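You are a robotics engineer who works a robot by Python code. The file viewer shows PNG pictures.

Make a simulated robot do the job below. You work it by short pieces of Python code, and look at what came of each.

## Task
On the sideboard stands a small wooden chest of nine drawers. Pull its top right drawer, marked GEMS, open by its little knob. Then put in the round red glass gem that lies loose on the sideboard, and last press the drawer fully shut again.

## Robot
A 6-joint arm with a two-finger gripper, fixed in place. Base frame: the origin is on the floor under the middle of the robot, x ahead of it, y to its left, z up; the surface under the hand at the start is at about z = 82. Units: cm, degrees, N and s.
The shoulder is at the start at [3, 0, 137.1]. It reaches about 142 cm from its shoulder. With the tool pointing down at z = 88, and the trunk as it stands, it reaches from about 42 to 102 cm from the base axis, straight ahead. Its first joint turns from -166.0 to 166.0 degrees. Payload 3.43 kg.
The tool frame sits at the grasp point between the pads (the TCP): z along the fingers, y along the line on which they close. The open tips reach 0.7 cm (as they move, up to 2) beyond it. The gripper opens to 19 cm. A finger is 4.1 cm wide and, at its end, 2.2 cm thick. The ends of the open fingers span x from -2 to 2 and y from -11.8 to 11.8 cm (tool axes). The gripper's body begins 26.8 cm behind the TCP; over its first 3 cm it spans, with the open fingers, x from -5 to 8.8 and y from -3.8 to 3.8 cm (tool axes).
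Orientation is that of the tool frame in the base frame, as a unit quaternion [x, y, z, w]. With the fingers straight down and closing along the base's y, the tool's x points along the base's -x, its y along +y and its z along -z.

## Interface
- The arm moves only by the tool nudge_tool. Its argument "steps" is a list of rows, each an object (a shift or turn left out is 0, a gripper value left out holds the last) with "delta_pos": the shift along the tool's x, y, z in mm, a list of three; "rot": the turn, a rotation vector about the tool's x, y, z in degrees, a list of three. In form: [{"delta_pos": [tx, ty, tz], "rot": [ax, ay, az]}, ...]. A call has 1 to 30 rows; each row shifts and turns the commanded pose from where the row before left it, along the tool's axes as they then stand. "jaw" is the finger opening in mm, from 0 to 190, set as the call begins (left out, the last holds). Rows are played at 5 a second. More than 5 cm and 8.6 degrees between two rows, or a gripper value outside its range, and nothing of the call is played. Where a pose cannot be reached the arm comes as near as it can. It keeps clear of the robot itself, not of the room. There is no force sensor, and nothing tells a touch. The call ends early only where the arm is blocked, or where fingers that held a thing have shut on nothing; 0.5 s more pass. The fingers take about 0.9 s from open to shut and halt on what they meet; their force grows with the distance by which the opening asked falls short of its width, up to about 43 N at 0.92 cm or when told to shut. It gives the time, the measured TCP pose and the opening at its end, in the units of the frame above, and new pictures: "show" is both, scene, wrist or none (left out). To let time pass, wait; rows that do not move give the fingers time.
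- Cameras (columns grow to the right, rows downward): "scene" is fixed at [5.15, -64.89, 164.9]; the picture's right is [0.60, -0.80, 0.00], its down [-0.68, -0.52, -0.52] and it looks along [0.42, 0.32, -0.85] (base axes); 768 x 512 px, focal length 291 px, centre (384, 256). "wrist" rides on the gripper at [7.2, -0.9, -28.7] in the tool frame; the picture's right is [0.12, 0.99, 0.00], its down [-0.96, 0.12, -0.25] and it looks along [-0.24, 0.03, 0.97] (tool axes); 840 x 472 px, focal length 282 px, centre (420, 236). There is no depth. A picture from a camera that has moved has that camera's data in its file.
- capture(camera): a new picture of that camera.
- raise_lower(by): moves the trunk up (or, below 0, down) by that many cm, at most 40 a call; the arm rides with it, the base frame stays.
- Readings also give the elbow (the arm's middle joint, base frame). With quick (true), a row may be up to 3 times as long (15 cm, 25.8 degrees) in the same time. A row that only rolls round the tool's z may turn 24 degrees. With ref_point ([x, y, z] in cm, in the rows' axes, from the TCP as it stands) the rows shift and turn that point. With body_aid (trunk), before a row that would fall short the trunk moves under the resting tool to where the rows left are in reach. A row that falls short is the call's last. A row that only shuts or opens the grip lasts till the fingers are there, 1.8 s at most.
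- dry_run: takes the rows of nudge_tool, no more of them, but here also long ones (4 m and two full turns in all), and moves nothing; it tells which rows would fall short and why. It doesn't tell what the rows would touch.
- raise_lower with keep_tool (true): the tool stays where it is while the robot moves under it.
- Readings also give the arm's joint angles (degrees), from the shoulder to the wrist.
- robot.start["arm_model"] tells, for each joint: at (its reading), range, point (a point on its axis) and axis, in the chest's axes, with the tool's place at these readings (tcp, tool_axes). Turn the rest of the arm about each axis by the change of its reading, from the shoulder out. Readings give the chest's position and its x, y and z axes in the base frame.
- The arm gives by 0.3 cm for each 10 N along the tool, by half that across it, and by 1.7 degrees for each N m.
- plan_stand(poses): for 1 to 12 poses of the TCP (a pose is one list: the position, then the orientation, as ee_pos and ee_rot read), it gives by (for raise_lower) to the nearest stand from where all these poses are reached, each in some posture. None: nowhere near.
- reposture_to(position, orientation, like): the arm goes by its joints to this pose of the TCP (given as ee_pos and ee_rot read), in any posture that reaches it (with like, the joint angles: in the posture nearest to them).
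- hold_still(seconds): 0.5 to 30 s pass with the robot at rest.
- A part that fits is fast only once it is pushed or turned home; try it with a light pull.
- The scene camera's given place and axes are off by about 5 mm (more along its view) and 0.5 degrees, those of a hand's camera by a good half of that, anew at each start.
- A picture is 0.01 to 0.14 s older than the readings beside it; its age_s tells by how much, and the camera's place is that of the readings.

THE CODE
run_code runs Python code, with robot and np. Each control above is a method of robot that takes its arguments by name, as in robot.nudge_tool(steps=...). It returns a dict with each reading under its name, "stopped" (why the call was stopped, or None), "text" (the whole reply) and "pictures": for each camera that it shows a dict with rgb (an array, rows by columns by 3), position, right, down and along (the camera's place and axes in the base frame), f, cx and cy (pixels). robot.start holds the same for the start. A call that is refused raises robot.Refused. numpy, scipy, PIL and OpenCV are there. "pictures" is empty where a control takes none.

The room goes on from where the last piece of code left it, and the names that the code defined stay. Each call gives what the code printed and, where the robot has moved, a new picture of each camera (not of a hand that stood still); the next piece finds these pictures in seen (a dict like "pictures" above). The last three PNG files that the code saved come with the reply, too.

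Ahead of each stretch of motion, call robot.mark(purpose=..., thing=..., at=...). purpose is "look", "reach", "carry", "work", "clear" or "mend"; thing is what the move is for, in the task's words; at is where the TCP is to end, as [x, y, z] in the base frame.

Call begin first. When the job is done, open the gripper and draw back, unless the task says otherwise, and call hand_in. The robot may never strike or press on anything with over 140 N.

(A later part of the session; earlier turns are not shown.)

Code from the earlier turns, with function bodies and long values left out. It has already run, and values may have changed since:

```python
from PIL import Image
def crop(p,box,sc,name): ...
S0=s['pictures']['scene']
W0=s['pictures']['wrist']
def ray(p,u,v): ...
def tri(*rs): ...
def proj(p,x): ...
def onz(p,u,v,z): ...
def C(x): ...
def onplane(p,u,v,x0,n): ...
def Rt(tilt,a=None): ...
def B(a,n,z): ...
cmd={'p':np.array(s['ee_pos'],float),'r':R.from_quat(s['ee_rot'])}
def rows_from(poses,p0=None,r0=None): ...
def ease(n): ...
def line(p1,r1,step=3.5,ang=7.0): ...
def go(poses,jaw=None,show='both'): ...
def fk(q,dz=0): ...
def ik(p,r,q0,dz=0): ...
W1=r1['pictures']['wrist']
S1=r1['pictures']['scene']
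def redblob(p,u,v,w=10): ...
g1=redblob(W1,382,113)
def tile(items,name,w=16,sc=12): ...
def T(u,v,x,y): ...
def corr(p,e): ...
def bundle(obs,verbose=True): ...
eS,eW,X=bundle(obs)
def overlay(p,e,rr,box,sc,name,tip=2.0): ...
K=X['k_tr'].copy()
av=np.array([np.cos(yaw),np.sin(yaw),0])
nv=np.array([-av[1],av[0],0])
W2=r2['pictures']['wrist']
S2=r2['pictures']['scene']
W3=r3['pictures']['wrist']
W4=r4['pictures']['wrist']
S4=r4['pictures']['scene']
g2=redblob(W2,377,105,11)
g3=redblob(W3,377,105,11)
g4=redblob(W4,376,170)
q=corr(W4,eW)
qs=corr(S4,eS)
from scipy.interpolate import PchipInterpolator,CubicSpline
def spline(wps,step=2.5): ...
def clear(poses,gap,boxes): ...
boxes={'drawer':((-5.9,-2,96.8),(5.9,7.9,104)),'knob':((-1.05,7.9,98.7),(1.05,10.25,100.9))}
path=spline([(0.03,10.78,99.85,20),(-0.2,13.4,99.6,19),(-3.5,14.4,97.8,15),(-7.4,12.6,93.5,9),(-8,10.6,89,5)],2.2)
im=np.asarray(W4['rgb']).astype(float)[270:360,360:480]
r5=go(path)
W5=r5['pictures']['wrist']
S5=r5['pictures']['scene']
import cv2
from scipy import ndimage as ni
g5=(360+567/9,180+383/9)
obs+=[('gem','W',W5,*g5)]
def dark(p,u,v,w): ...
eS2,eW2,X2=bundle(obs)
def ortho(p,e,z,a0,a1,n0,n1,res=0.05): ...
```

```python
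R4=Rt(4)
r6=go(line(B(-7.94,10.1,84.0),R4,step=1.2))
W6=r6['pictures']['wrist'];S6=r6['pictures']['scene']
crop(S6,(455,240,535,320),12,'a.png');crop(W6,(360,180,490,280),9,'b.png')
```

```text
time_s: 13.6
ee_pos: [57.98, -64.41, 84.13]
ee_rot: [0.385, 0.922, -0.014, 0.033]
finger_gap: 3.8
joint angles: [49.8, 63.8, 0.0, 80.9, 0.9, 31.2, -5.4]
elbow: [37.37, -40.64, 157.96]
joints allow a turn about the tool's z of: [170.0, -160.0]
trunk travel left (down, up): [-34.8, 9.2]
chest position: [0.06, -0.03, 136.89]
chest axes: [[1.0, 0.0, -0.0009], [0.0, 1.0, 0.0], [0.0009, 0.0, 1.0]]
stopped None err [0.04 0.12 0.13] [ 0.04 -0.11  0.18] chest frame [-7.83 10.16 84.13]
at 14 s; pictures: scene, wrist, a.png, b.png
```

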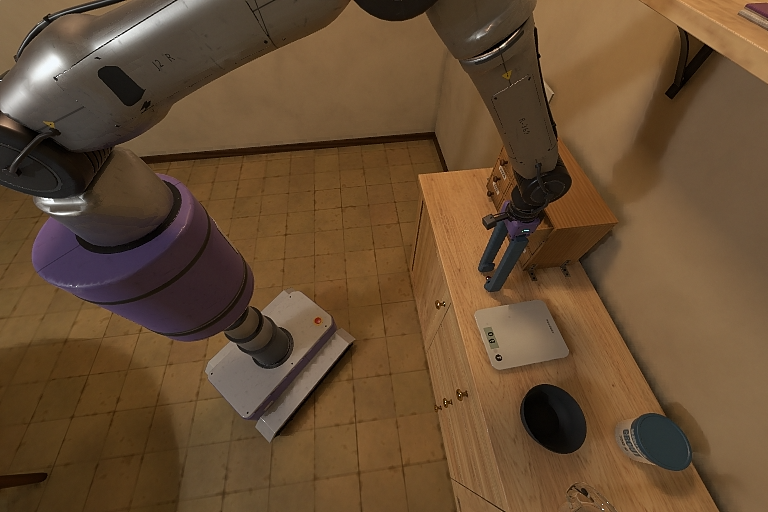

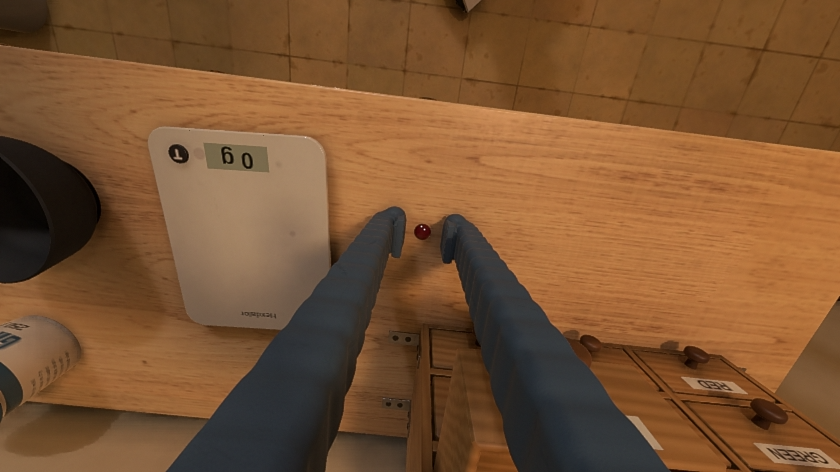

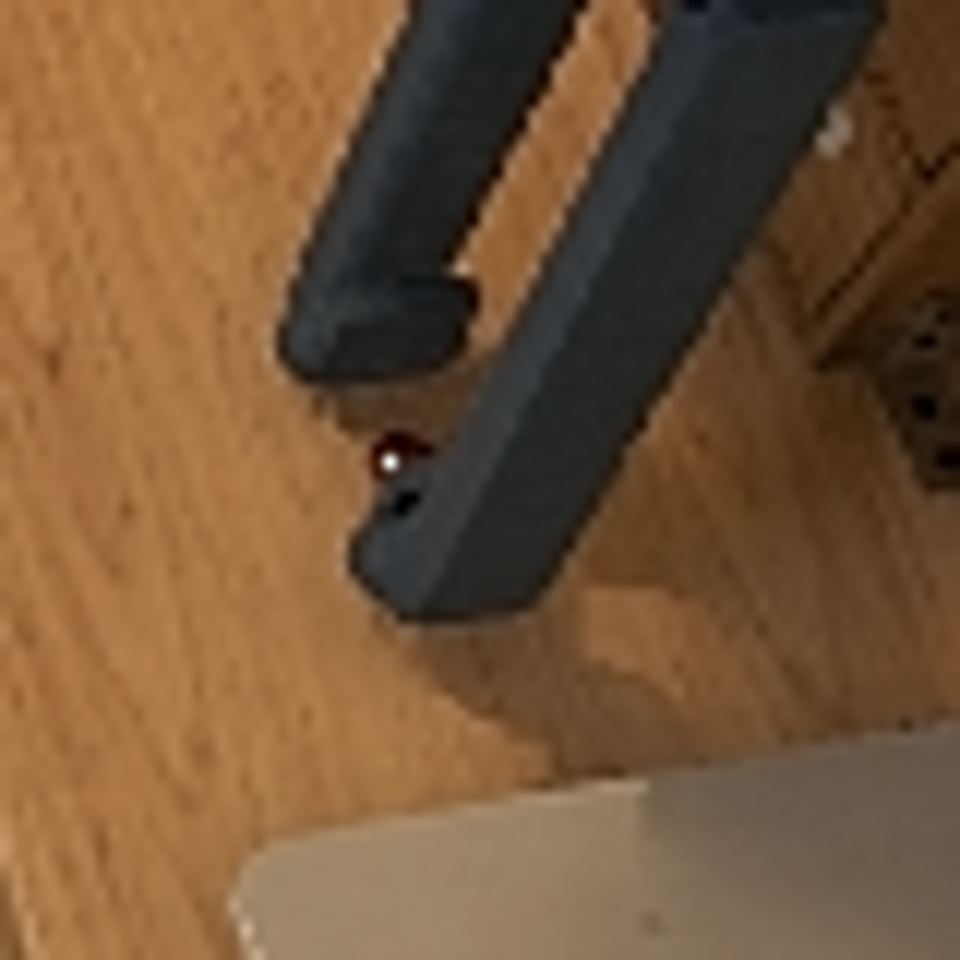

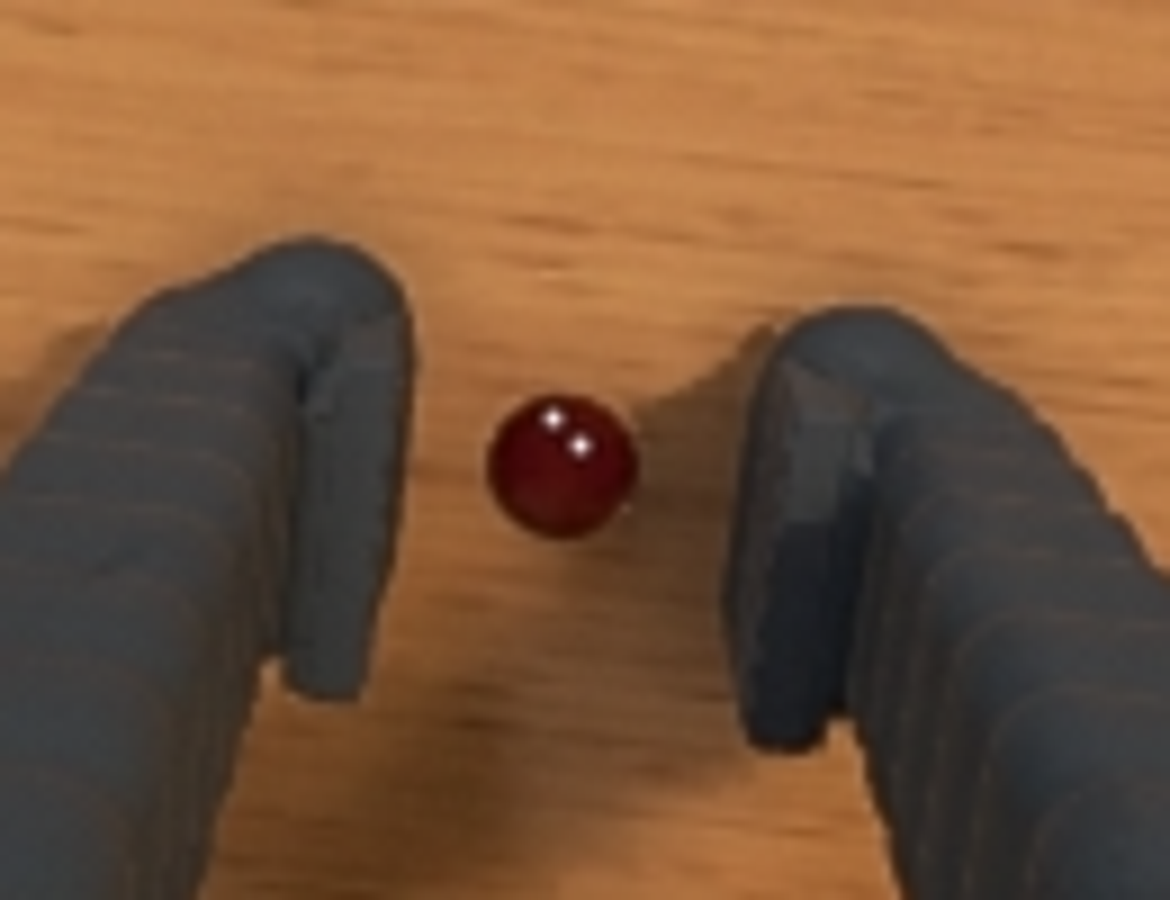

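```python
r7=go(line(B(-7.97,10.07,83.5),R4,step=0.4))
W7=r7['pictures']['wrist'];S7=r7['pictures']['scene']
crop(S7,(455,240,535,320),12,'a.png');crop(W7,(360,180,490,280),9,'b.png')
```

```text
time_s: 14.2
ee_pos: [57.95, -64.43, 84.08]
ee_rot: [0.384, 0.923, -0.014, 0.034]
finger_gap: 3.8
joint angles: [49.8, 63.9, 0.0, 80.8, 0.8, 31.1, -5.3]
elbow: [37.53, -40.54, 158.08]
joints allow a turn about the tool's z of: [170.0, -160.0]
trunk travel left (down, up): [-34.8, 9.2]
chest position: [-0.01, 0.01, 136.91]
chest axes: [[1.0, 0.0, -0.0004], [0.0, 1.0, -0.0003], [0.0004, 0.0003, 1.0]]
stopped None err [0.01 0.14 0.58] [-0.01 -0.21  0.03] chest frame [-7.86 10.16 84.08]
at 14 s; pictures: scene, wrist, a.png, b.png
```

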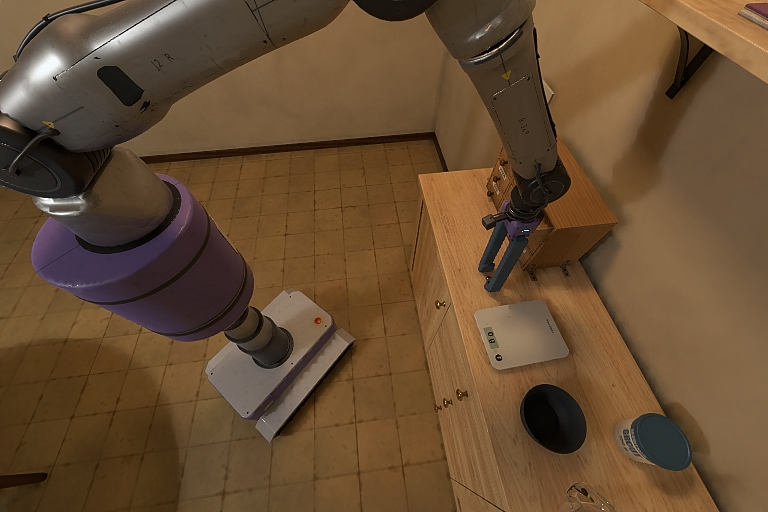

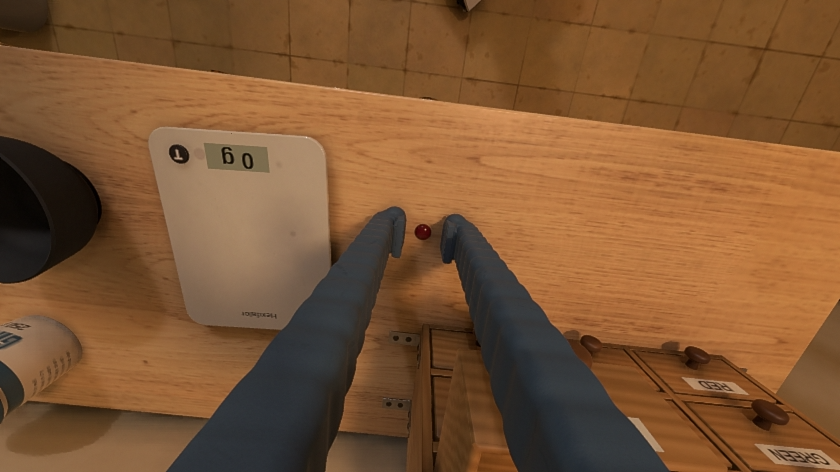

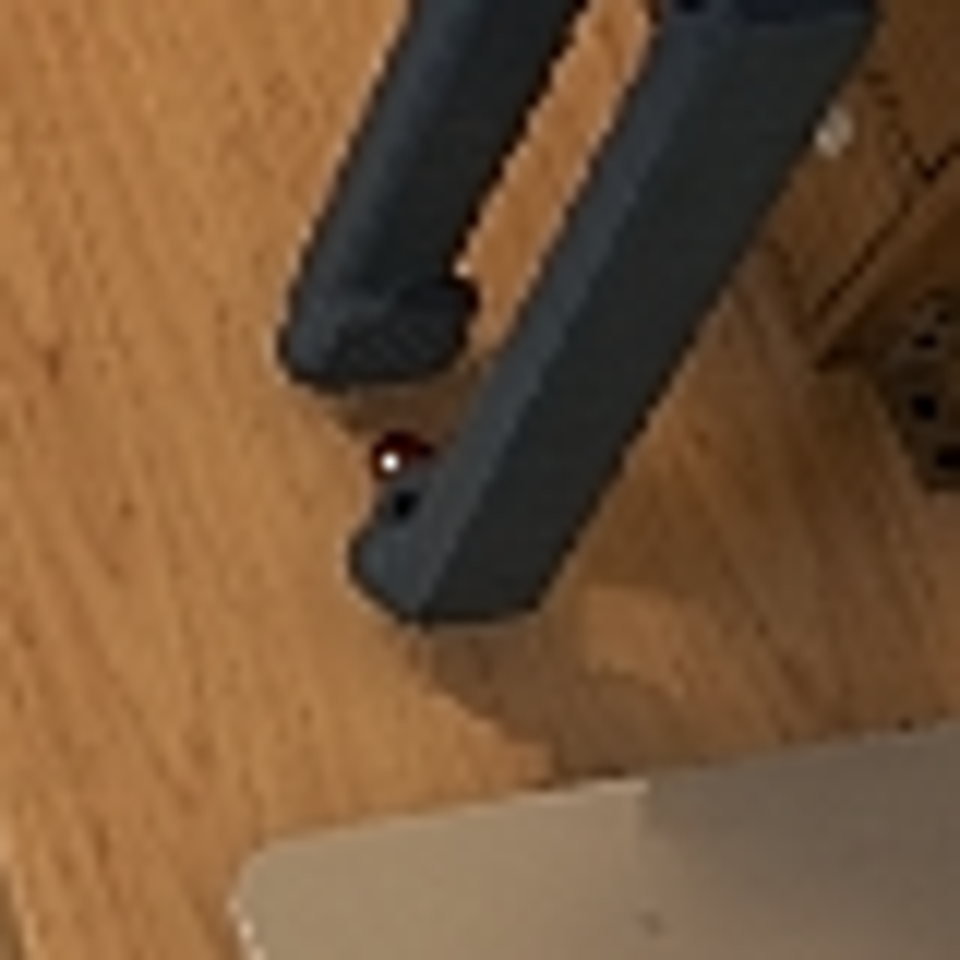

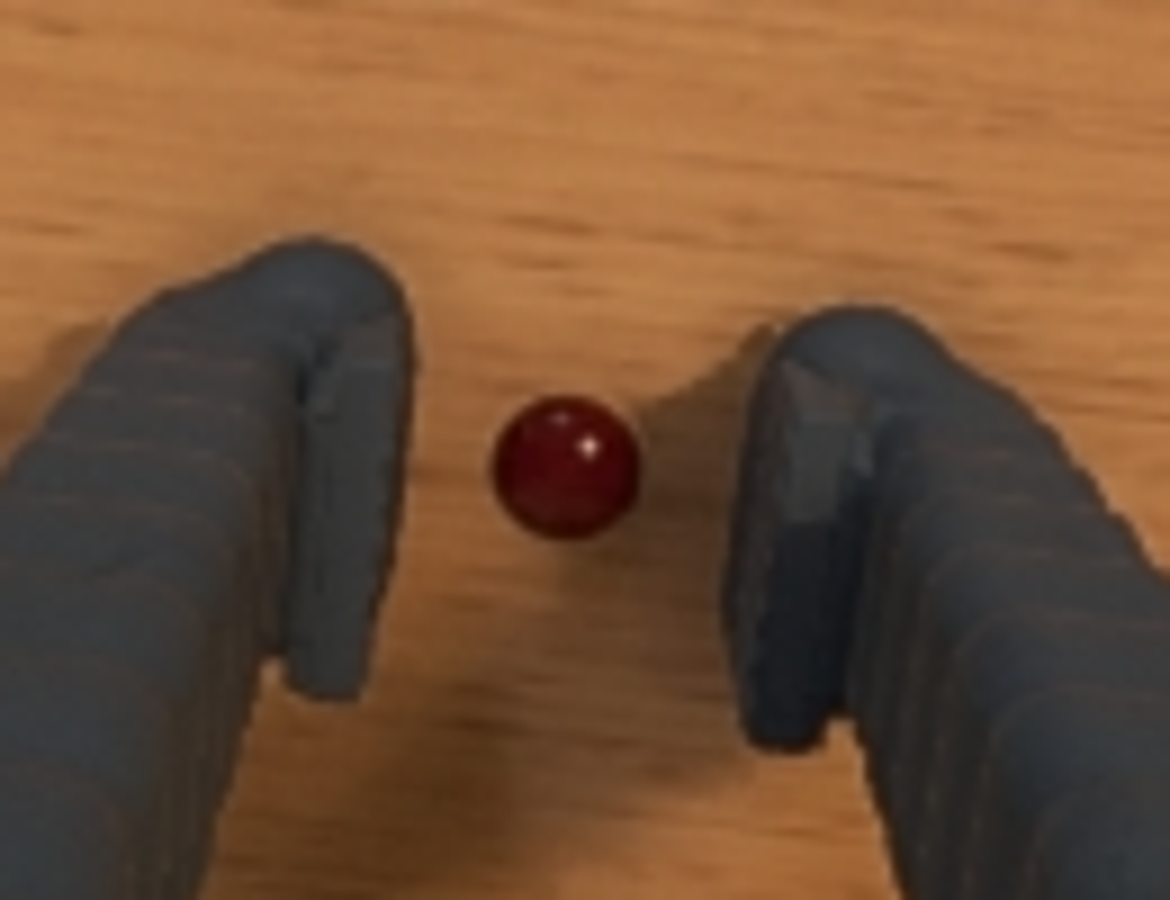

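```python
p=B(-7.97,10.07,84.03)
r8=go([(p,R4),(p,R4),(p,R4)],jaw=12.2)
W8=r8['pictures']['wrist'];S8=r8['pictures']['scene']
crop(W8,(360,180,490,280),9,'b.png')
```

```text
time_s: 15.0
ee_pos: [57.93, -64.42, 84.17]
ee_rot: [0.384, 0.923, -0.014, 0.032]
finger_gap: 1.21
joint angles: [49.8, 63.8, 0.0, 80.7, 0.7, 31.5, -5.2]
elbow: [37.25, -40.47, 158.16]
joints allow a turn about the tool's z of: [170.0, -160.0]
trunk travel left (down, up): [-34.8, 9.2]
chest position: [0.06, -0.03, 136.89]
chest axes: [[1.0, 0.0, -0.0008], [0.0, 1.0, 0.0001], [0.0008, -0.0001, 1.0]]
stopped None err [-0.01  0.15  0.14] [ 0.07 -0.    0.03] chest frame [-7.87 10.18 84.17]
at 15 s; pictures: scene, wrist, b.png
```

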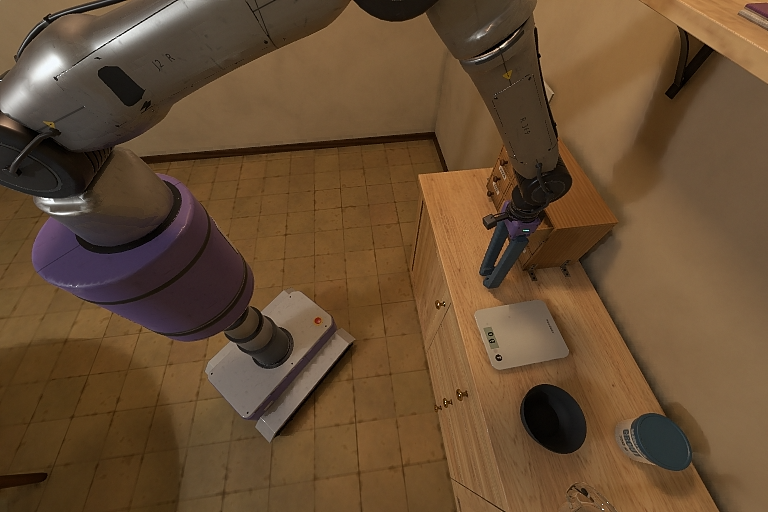

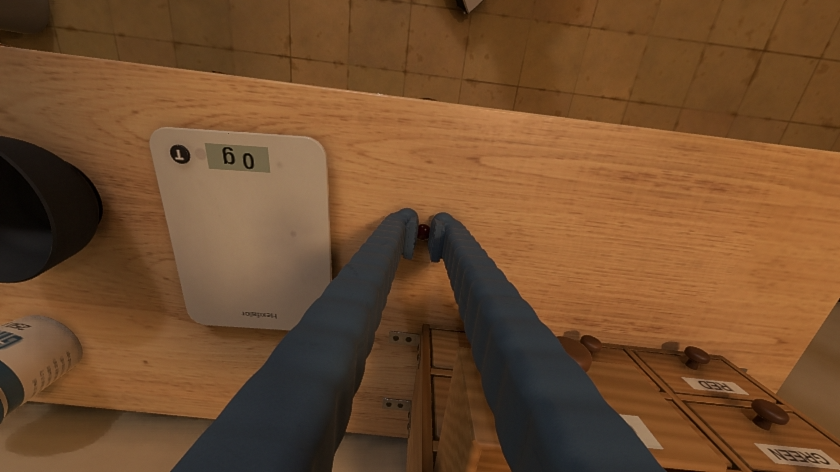

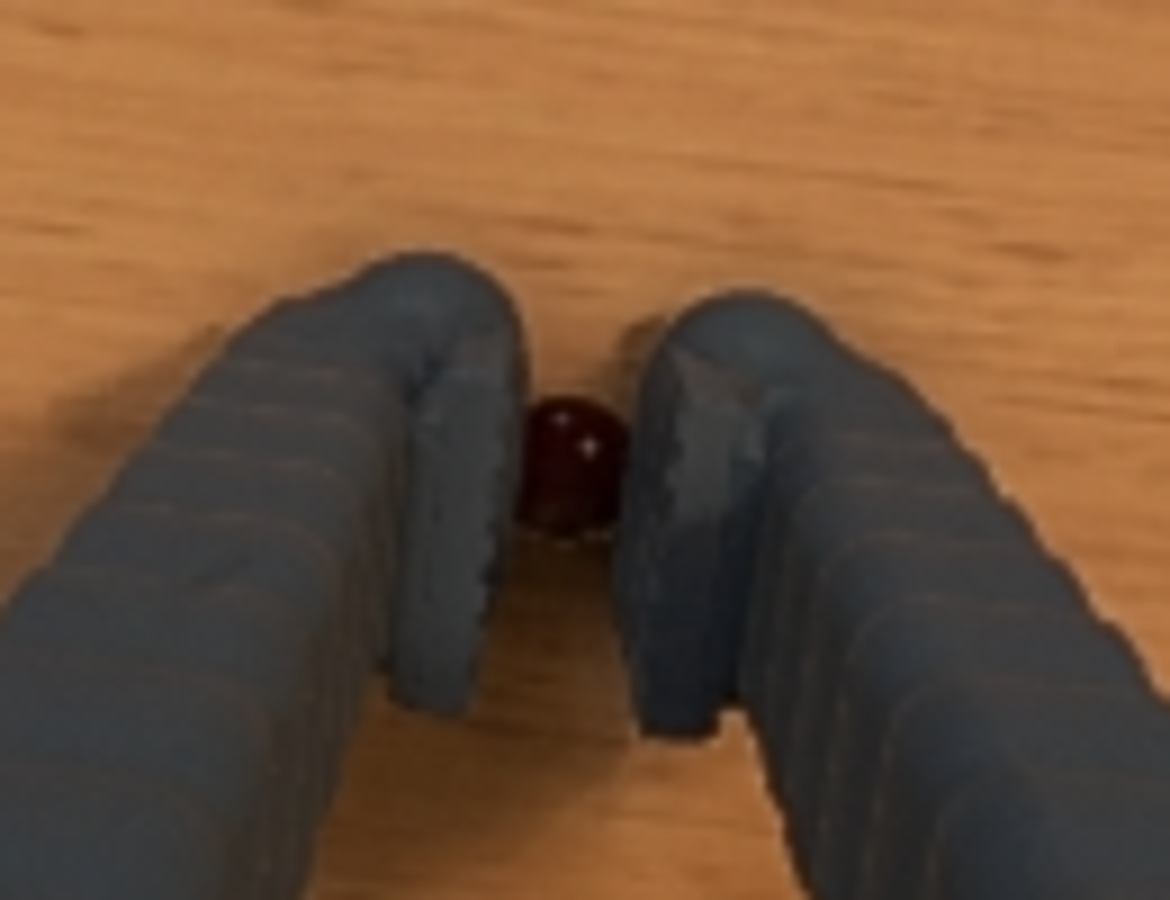

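```python
def enh(p,box,sc,hi=110):
    im=np.asarray(p['rgb']).astype(float)[box[1]:box[3],box[0]:box[2]]
    im=(255*np.clip(im/hi,0,1)**0.9).astype(np.uint8)
    return np.asarray(Image.fromarray(im).resize((im.shape[1]*sc,im.shape[0]*sc),Image.LANCZOS))
Image.fromarray(np.vstack([np.hstack([enh(S0,(418,106,458,146),15),enh(S0,(520,150,560,190),15)]),np.hstack([enh(S5,(474,248,514,288),15),enh(S1,(508,192,548,232),15)])])).save('a.png')
Image.fromarray(np.vstack([np.hstack([enh(W0,(280,190,350,260),9),enh(W0,(495,215,565,285),9)]),enh(W7,(355,200,495,270),9)])).save('b.png')
```

```text
at 15 s; pictures: a.png, b.png
```

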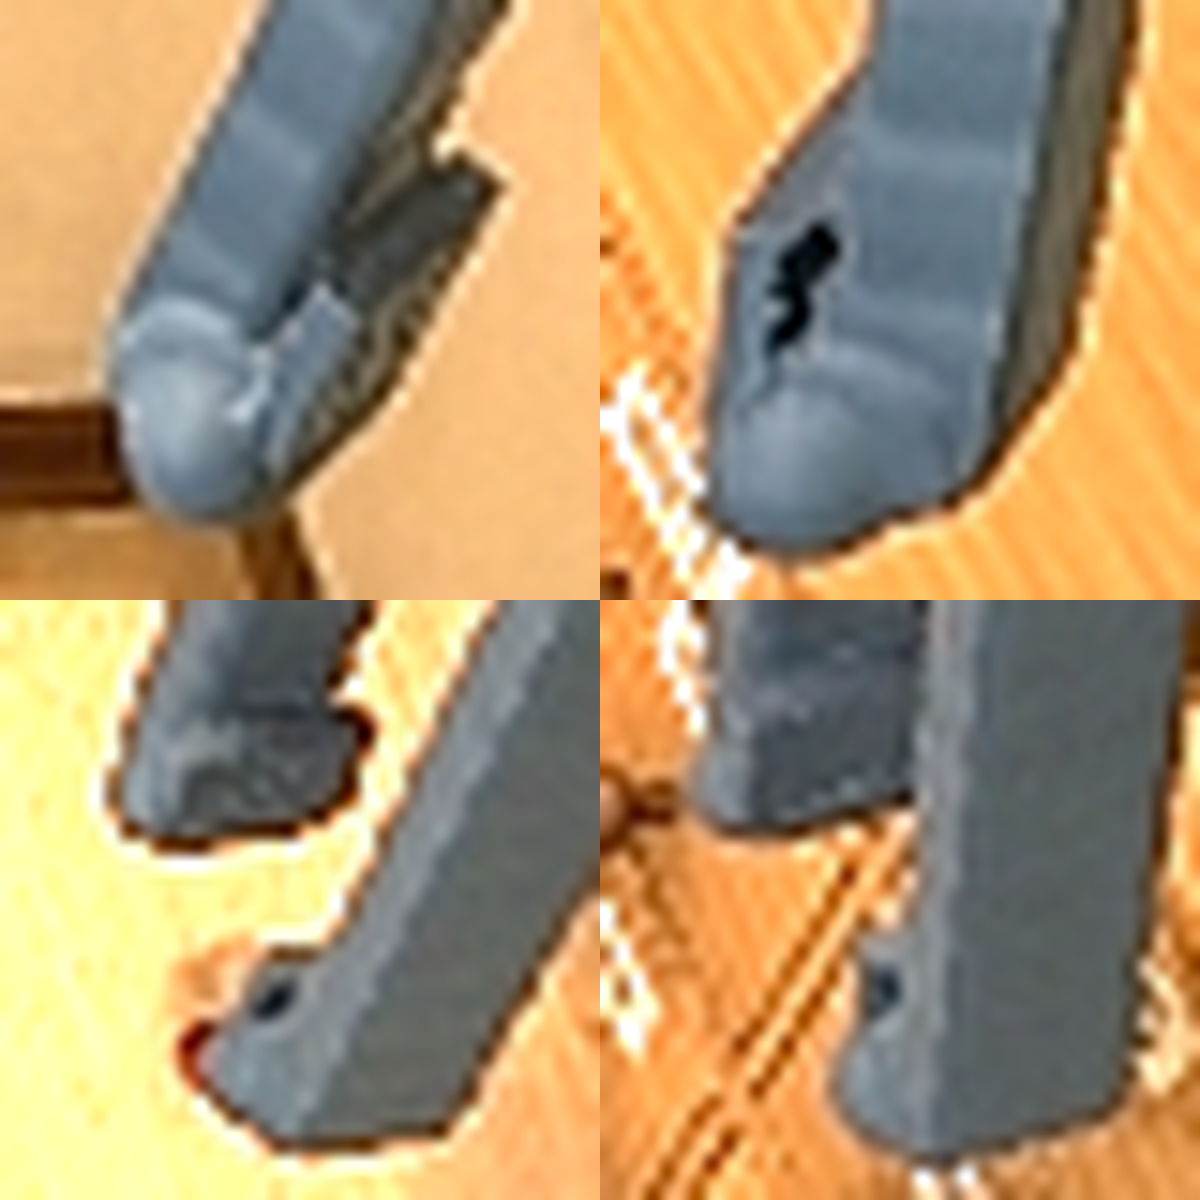

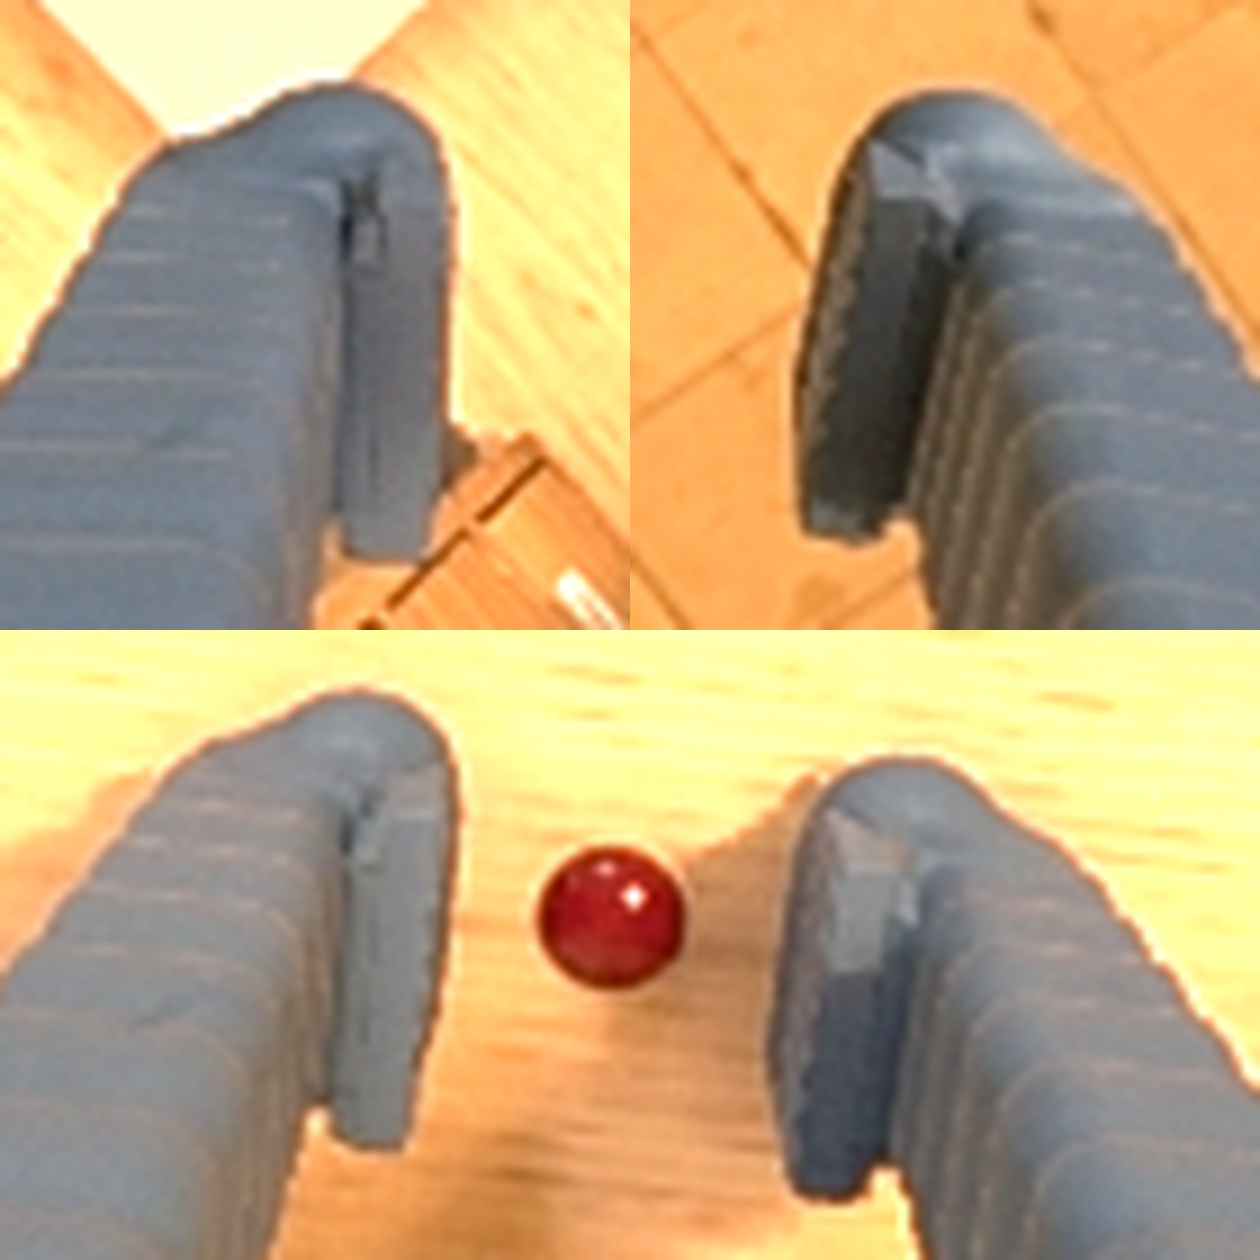

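```python
p=B(-7.97,10.07,83.87)
r9=go([(p,R4),(p,R4),(p,R4)],jaw=8.5)
W9=r9['pictures']['wrist']
crop(W9,(360,180,490,280),9,'b.png')
```

```text
time_s: 15.7
ee_pos: [57.96, -64.46, 84.12]
ee_rot: [0.383, 0.923, -0.014, 0.032]
finger_gap: 0.83
joint angles: [49.7, 63.9, 0.0, 80.5, 0.5, 31.6, -5.0]
elbow: [37.39, -40.71, 157.87]
joints allow a turn about the tool's z of: [170.0, -160.0]
trunk travel left (down, up): [-34.8, 9.2]
chest position: [0.03, -0.03, 136.9]
chest axes: [[1.0, 0.0, -0.0006], [0.0, 1.0, 0.0], [0.0006, 0.0, 1.0]]
stopped None err [0.02 0.11 0.25] [ 0.07 -0.   -0.08] chest frame [-7.88 10.14 84.12]
at 16 s; pictures: scene, wrist, b.png
```

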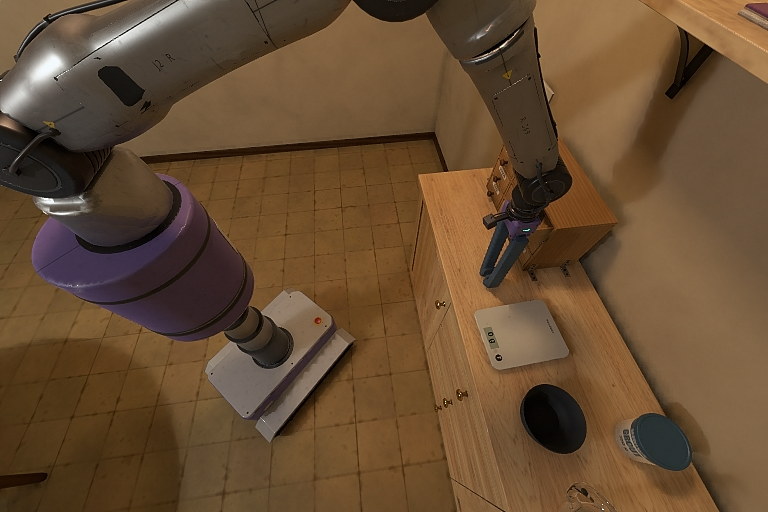

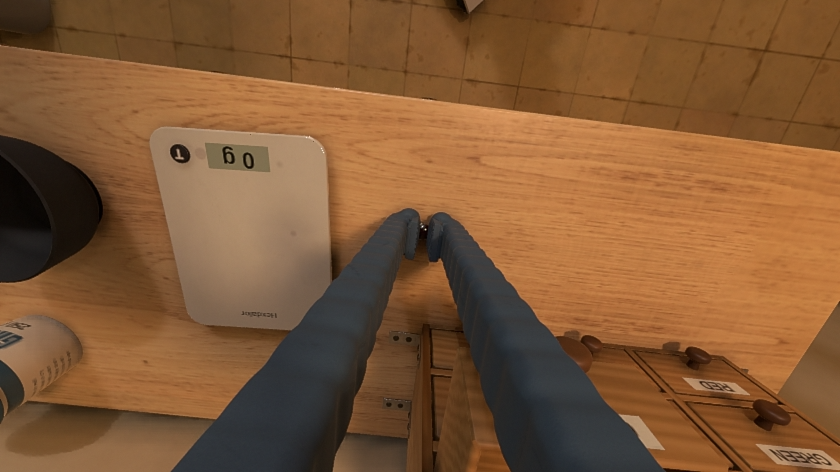

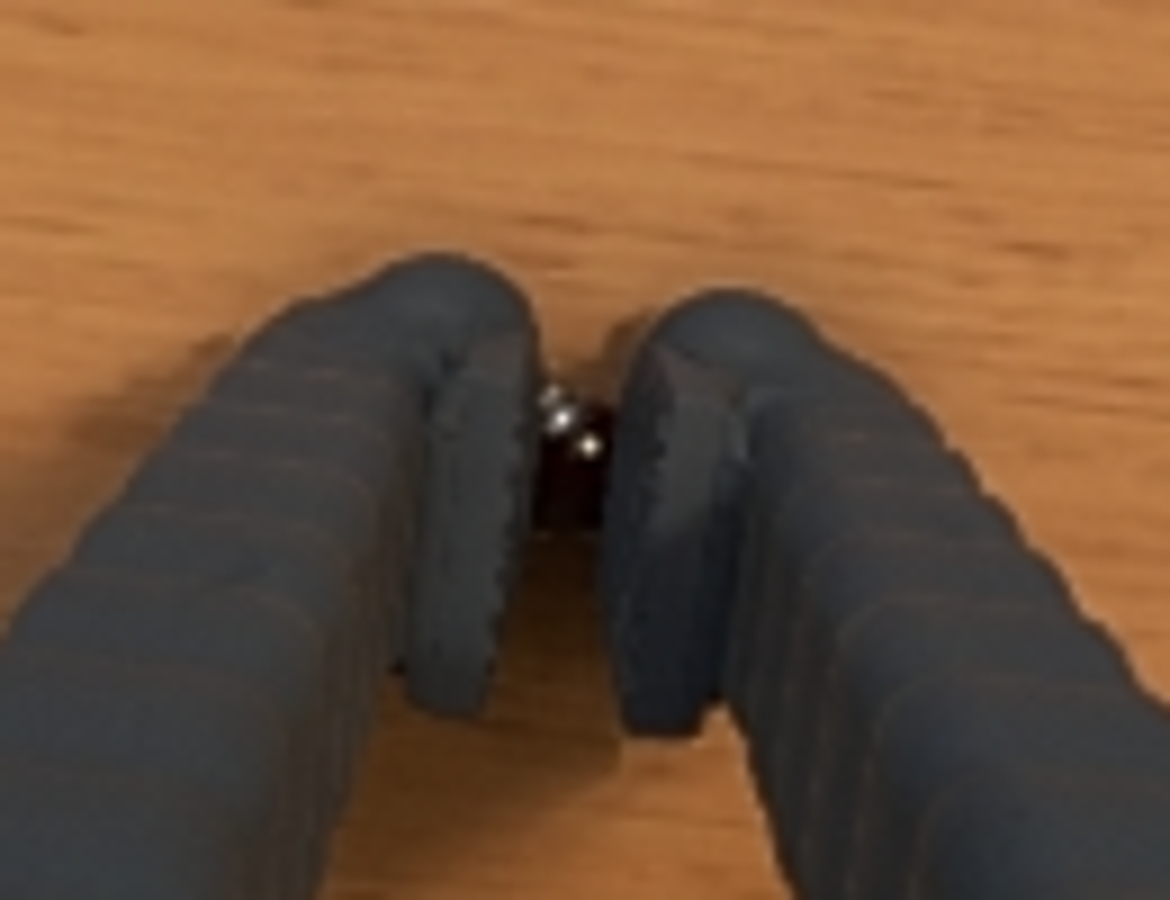

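```python
res=0.03
def prep(p,e):
    o=ortho(p,e,82.0,-15,-1,4,20,res).astype(np.float32)
    g=o[...,1];wood=(o[...,0]>o[...,2]*1.6)&(o[...,1]>0.5*o[...,0])&(o[...,0]>110)
    m=ni.binary_erosion(ni.binary_opening(wood,iterations=8),iterations=18)
    w=m.astype(np.float32);hp=(ni.gaussian_filter(g,2.5)-ni.gaussian_filter(g*w,18)/(ni.gaussian_filter(w,18)+1e-6))*w
    return o,hp.astype(np.float32),m
def gemfit(o):
    c=np.array([(10-4)/res,(15-7.9)/res]);g=o[...,1];P_=[]
    for th in np.linspace(0,2*np.pi,72,endpoint=False):
        rr=np.arange(0.55,1.7,0.01)/res;d=np.array([np.sin(th),np.cos(th)])
        v=ni.map_coordinates(g,(c[:,None]+d[:,None]*rr),order=1);t=(np.median(v[-30:])+12)/2
        i=np.nonzero(v<t)[0]
        if len(i): P_.append(c+d*rr[i[-1]])
    (x,y),(d1,d2),an=cv2.fitEllipse(np.array(P_)[:,::-1].astype(np.float32));return np.array([x,y]),d1*res,d2*res,an
o0,h0,m0=prep(W2,eW)
for nm,p,e in (('W0',W0,eW),('W1',W1,eW),('W2',W2,eW),('W3',W3,eW),('W4',W4,eW),('W5',W5,eW),('W6',W6,eW),('W7',W7,eW),('S0',S0,eS),('S1',S1,eS),('S2',S2,eS)):
    o,h,m=prep(p,e);c,d1,d2,an=gemfit(o);c0=gemfit(o0)[0]
    M=np.array([[1,0,c[0]-c0[0]],[0,1,c[1]-c0[1]]],np.float32)
    try: cc,M=cv2.findTransformECC(h0,h,M,cv2.MOTION_AFFINE,(3,200,1e-6),m.astype(np.uint8),1)
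    except Exception as ex: cc=-1
    cr=cv2.invertAffineTransform(M)@np.r_[c,1];cam=C(p['position'])
    print(nm,'cc %.2f'%cc,'tan',(cam[:2]-[-7.9,10])/(cam[2]-82),'centre %.3f %.3f'%tuple(cr*res+[-15,4]),'axes %.2f %.2f %.0f'%(d1,d2,an))
```

```text
W0 cc 0.84 tan [-0.    0.24] centre -7.928 9.812 axes 1.72 1.75 5
W1 cc 0.96 tan [0.15 0.21] centre -7.947 9.829 axes 1.80 1.82 134
W2 cc 1.00 tan [0.17 0.18] centre -7.953 9.832 axes 1.80 1.82 127
W3 cc 0.98 tan [0.16 0.19] centre -7.951 9.832 axes 1.82 1.83 123
W4 cc 0.93 tan [0.17 0.41] centre -7.962 9.777 axes 1.79 1.85 176
W5 cc 0.94 tan [-0.03  0.29] centre -7.923 9.806 axes 1.82 1.87 8
W6 cc 0.92 tan [-0.03  0.31] centre -7.935 9.806 axes 1.82 1.86 171
W7 cc 0.95 tan [-0.03  0.32] centre -7.907 9.796 axes 1.84 1.87 26
S0 cc 0.78 tan [-0.46  0.45] centre -7.772 9.756 axes 1.78 1.92 59
S1 cc 0.79 tan [-0.46  0.45] centre -7.770 9.755 axes 1.78 1.92 58
S2 cc 0.79 tan [-0.46  0.45] centre -7.763 9.756 axes 1.78 1.92 58
at 16 s; pictures: none, as the robot has not moved
```

```python
r10=go([(cmd['p'],cmd['r'])],jaw=4.5)
W10=r10['pictures']['wrist']
crop(W10,(360,180,490,280),9,'b.png')
```

```text
time_s: 16.8
ee_pos: [58.04, -64.51, 84.32]
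ee_rot: [0.384, 0.923, -0.012, 0.034]
finger_gap: 0.0
joint angles: [49.8, 63.8, 0.0, 80.5, 1.0, 31.6, -5.5]
elbow: [37.22, -40.57, 158.39]
joints allow a turn about the tool's z of: [170.0, -160.0]
trunk travel left (down, up): [-34.8, 9.2]
chest position: [0.0, 0.08, 136.95]
chest axes: [[1.0, 0.0, 0.0], [0.0, 1.0, -0.0004], [0.0, 0.0004, 1.0]]
stopped None err [0.1  0.06 0.45] [-0.22 -0.12  0.04] chest frame [-7.86 10.04 84.32]
at 17 s; pictures: scene, wrist, b.png
```

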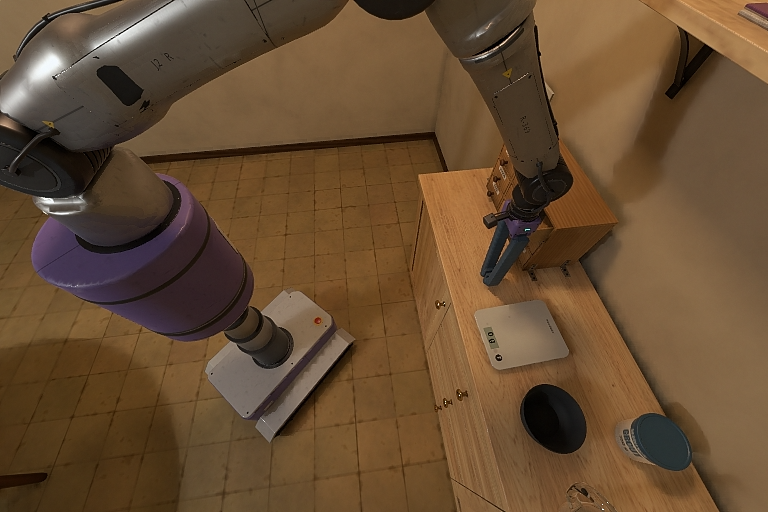

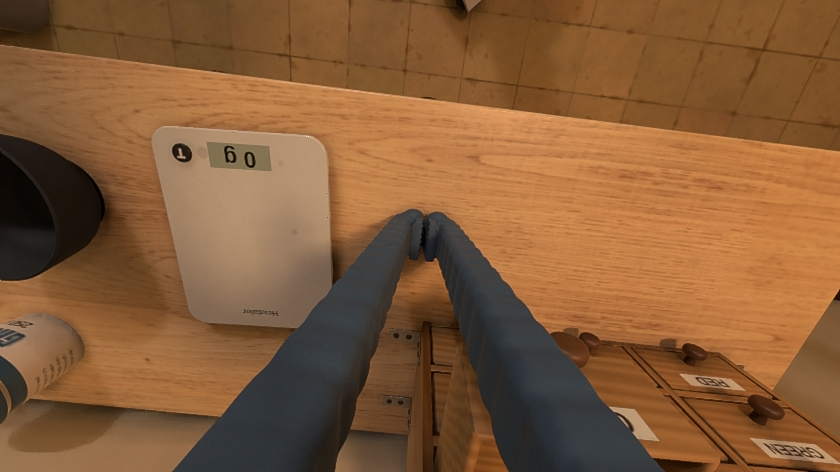

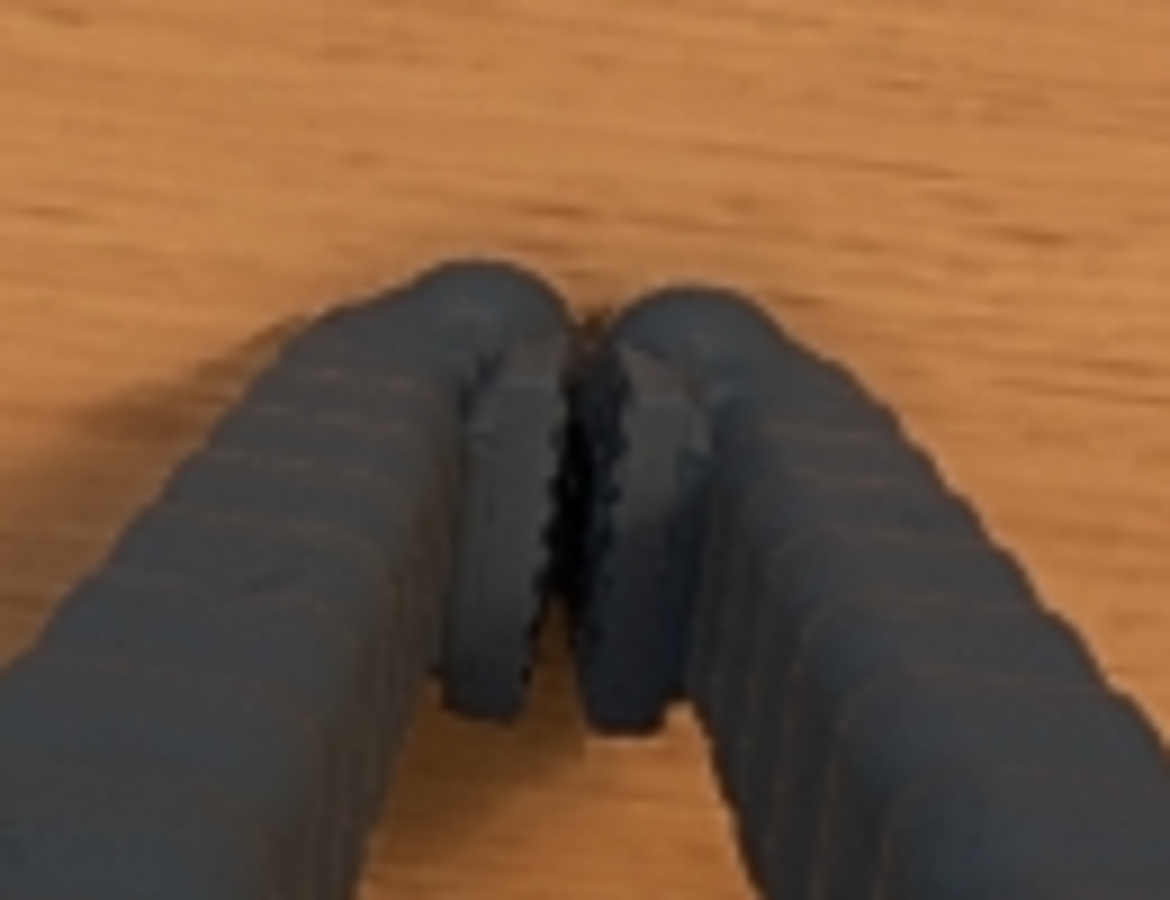

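```python
gemP=B(-7.92,9.9,82.27)
az=np.arctan2(gemP[1]+0.02,gemP[0]-2.95);print(np.degrees(az))
a2=np.array([-np.sin(az),np.cos(az),0]);n2=np.array([-a2[1],a2[0],0])
up=gemP+1.0*n2;up[2]=87.5
robot.mark(purpose='mend',thing='round red glass gem: tips slid over it, grip anew with the pads\' straight edges',at=up.tolist())
r11=go(line(up,Rt(9,a2),step=1.5),jaw=36)
W11=r11['pictures']['wrist'];S11=r11['pictures']['scene']
crop(W11,(360,180,490,280),9,'b.png');crop(S11,(455,240,535,320),12,'a.png')
q=np.array(r11['joint angles'])
for t in range(9,86,6):
    q=ik(up,Rt(t,a2),q);print(t,q)
```

```text
-49.52969153974417
time_s: 18.6
ee_pos: [57.41, -63.89, 87.63]
ee_rot: [0.418, 0.905, -0.03, 0.073]
finger_gap: 3.59
joint angles: [49.8, 58.5, 0.0, 89.8, 1.0, 22.7, -1.1]
elbow: [36.0, -39.05, 162.89]
joints allow a turn about the tool's z of: [170.0, -170.0]
trunk travel left (down, up): [-34.8, 9.2]
chest position: [-0.01, -0.05, 136.84]
chest axes: [[1.0, 0.0, -0.0008], [0.0, 1.0, 0.0002], [0.0008, -0.0002, 1.0]]
stopped None err [-0.04  0.01  0.13] [-0.38 -0.05  0.08] chest frame [-7.87 10.93 87.63]
9 [49.53 58.82  0.   89.56 -0.07 22.64  0.07]
15 [49.53 57.11  0.   96.86 -0.14 11.05  0.14]
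21 [ 49.53  56.27  -0.   103.36   2.63  -0.61  -2.63]
27 [ 49.53  56.31   0.   109.09   0.13 -12.38  -0.13]
33 [ 49.53  57.26   0.   114.01   0.06 -24.24  -0.07]
39 [ 49.53  59.11   0.   118.06   0.04 -36.15  -0.05]
45 [ 49.53  61.83   0.   121.18   0.03 -47.99  -0.04]
51 [ 49.53  65.3    0.   123.28   0.02 -59.56  -0.03]
57 [ 49.53  69.37   0.   124.3    0.02 -70.64  -0.03]
63 [ 49.53  73.83  -0.   124.2    0.01 -81.    -0.03]
69 [ 49.53  78.49   0.   122.98   0.01 -90.45  -0.02]
75 [ 49.54  83.16  -0.   120.69   0.01 -98.83  -0.03]
81 [  49.54   87.72   -0.    117.4     0.   -106.1    -0.03]
at 19 s; pictures: scene, wrist, b.png, a.png
```

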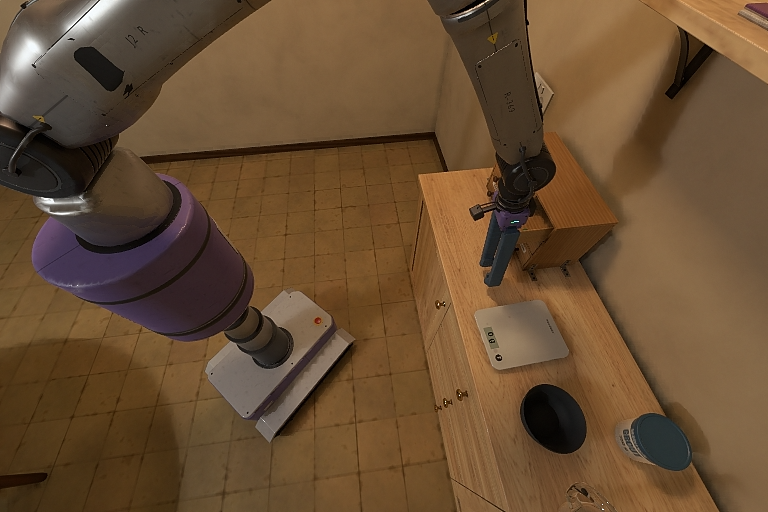

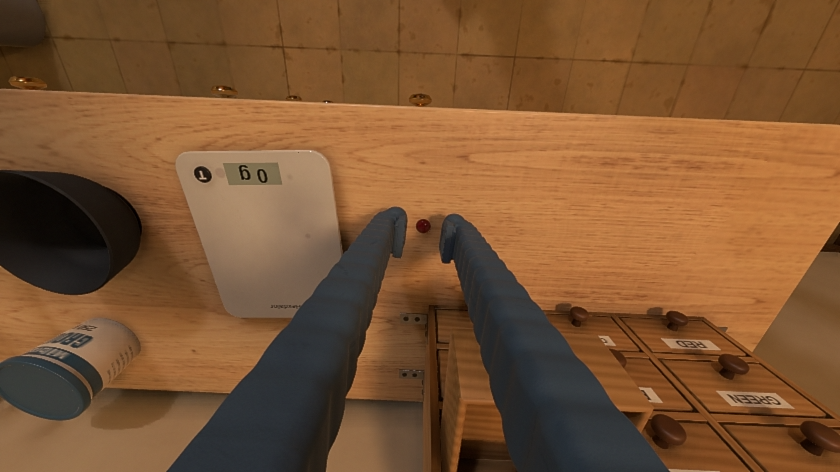

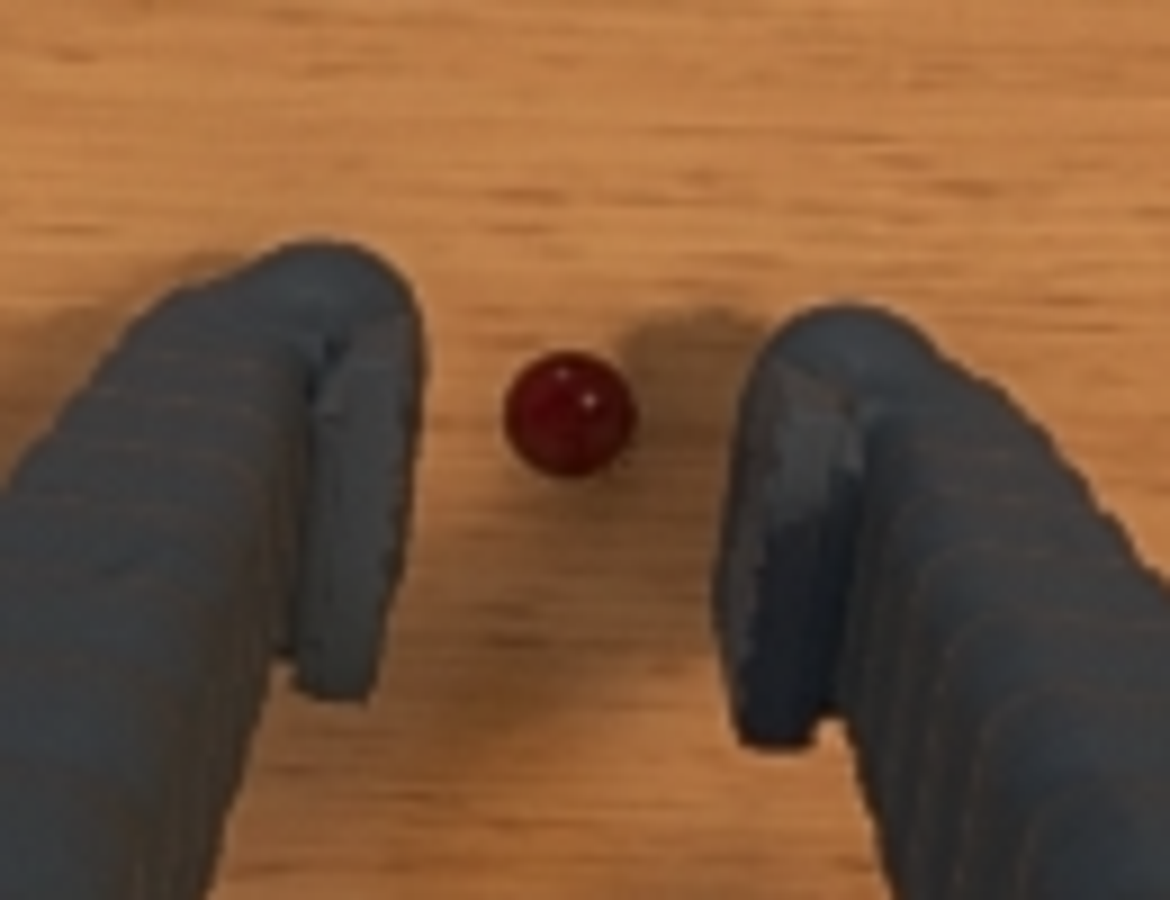

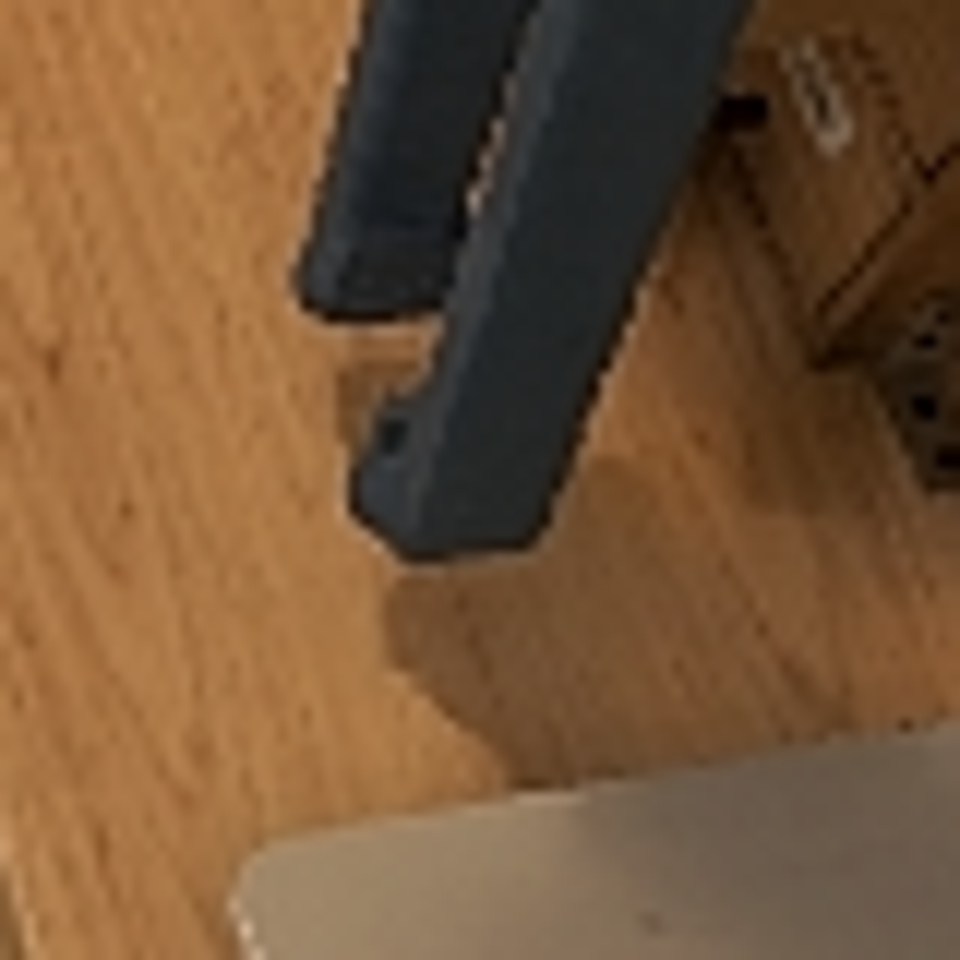

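```python
print(C(onz(corr(W11,eW),360+570/9,180+414/9,82.27)),C(onz(corr(W7,eW),360+567/9,180+467/9,82.27)))
TH=78
low=gemP+0.0*n2;low[2]=85.6
path=line(low,Rt(TH,a2),ang=6.0)
q=np.array(r11['joint angles'])
for p,r in path:
    q=ik(p,r,q);print(q)
print(robot.dry_run(steps=rows_from(path+[(low-[0,0,1.5],Rt(TH,a2))]))['text'])
for loc in ([8.8,0,-26.8],[10,0,-32],[0,0,-41.5]): print(C(low-[0,0,1.2]+Rt(TH,a2).apply(loc)))
```

```text
[-7.69  9.7  82.27] [-7.92  9.88 82.27]
[49.53 58.26  0.   91.83 -0.08 19.1   0.08]
[49.53 57.57  0.   95.16 -0.12 13.63  0.11]
[49.53 56.94  0.   99.23 -0.24  6.51  0.24]
[ 49.53  56.62  -0.   103.71   0.78  -2.03  -0.78]
[ 49.53  56.84   0.   108.26   0.13 -11.74  -0.14]
[ 49.53  57.77   0.   112.57   0.07 -22.36  -0.07]
[ 49.53  59.52  -0.   116.35   0.05 -33.55  -0.05]
[ 49.53  62.12   0.   119.35   0.03 -44.94  -0.04]
[ 49.53  65.43   0.   121.39   0.03 -56.09  -0.03]
[ 49.53  69.22  -0.   122.4    0.02 -66.55  -0.03]
[ 49.53  73.18  -0.   122.42   0.02 -75.91  -0.03]
[ 49.53  77.02  -0.   121.63   0.01 -83.91  -0.03]
[ 49.54  80.49  -0.   120.29   0.01 -90.42  -0.03]
[ 49.54  83.39  -0.   118.72   0.01 -95.43  -0.03]
[ 49.54  85.61   0.   117.25   0.   -99.    -0.03]
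[  49.54   87.04   -0.    116.17    0.   -101.18   -0.03]
every row is in reach
[-5.78 37.86 81.36]
[-5.37 43.18 81.27]
[-4.82 50.37 93.03]
at 19 s; pictures: scene, wrist
```

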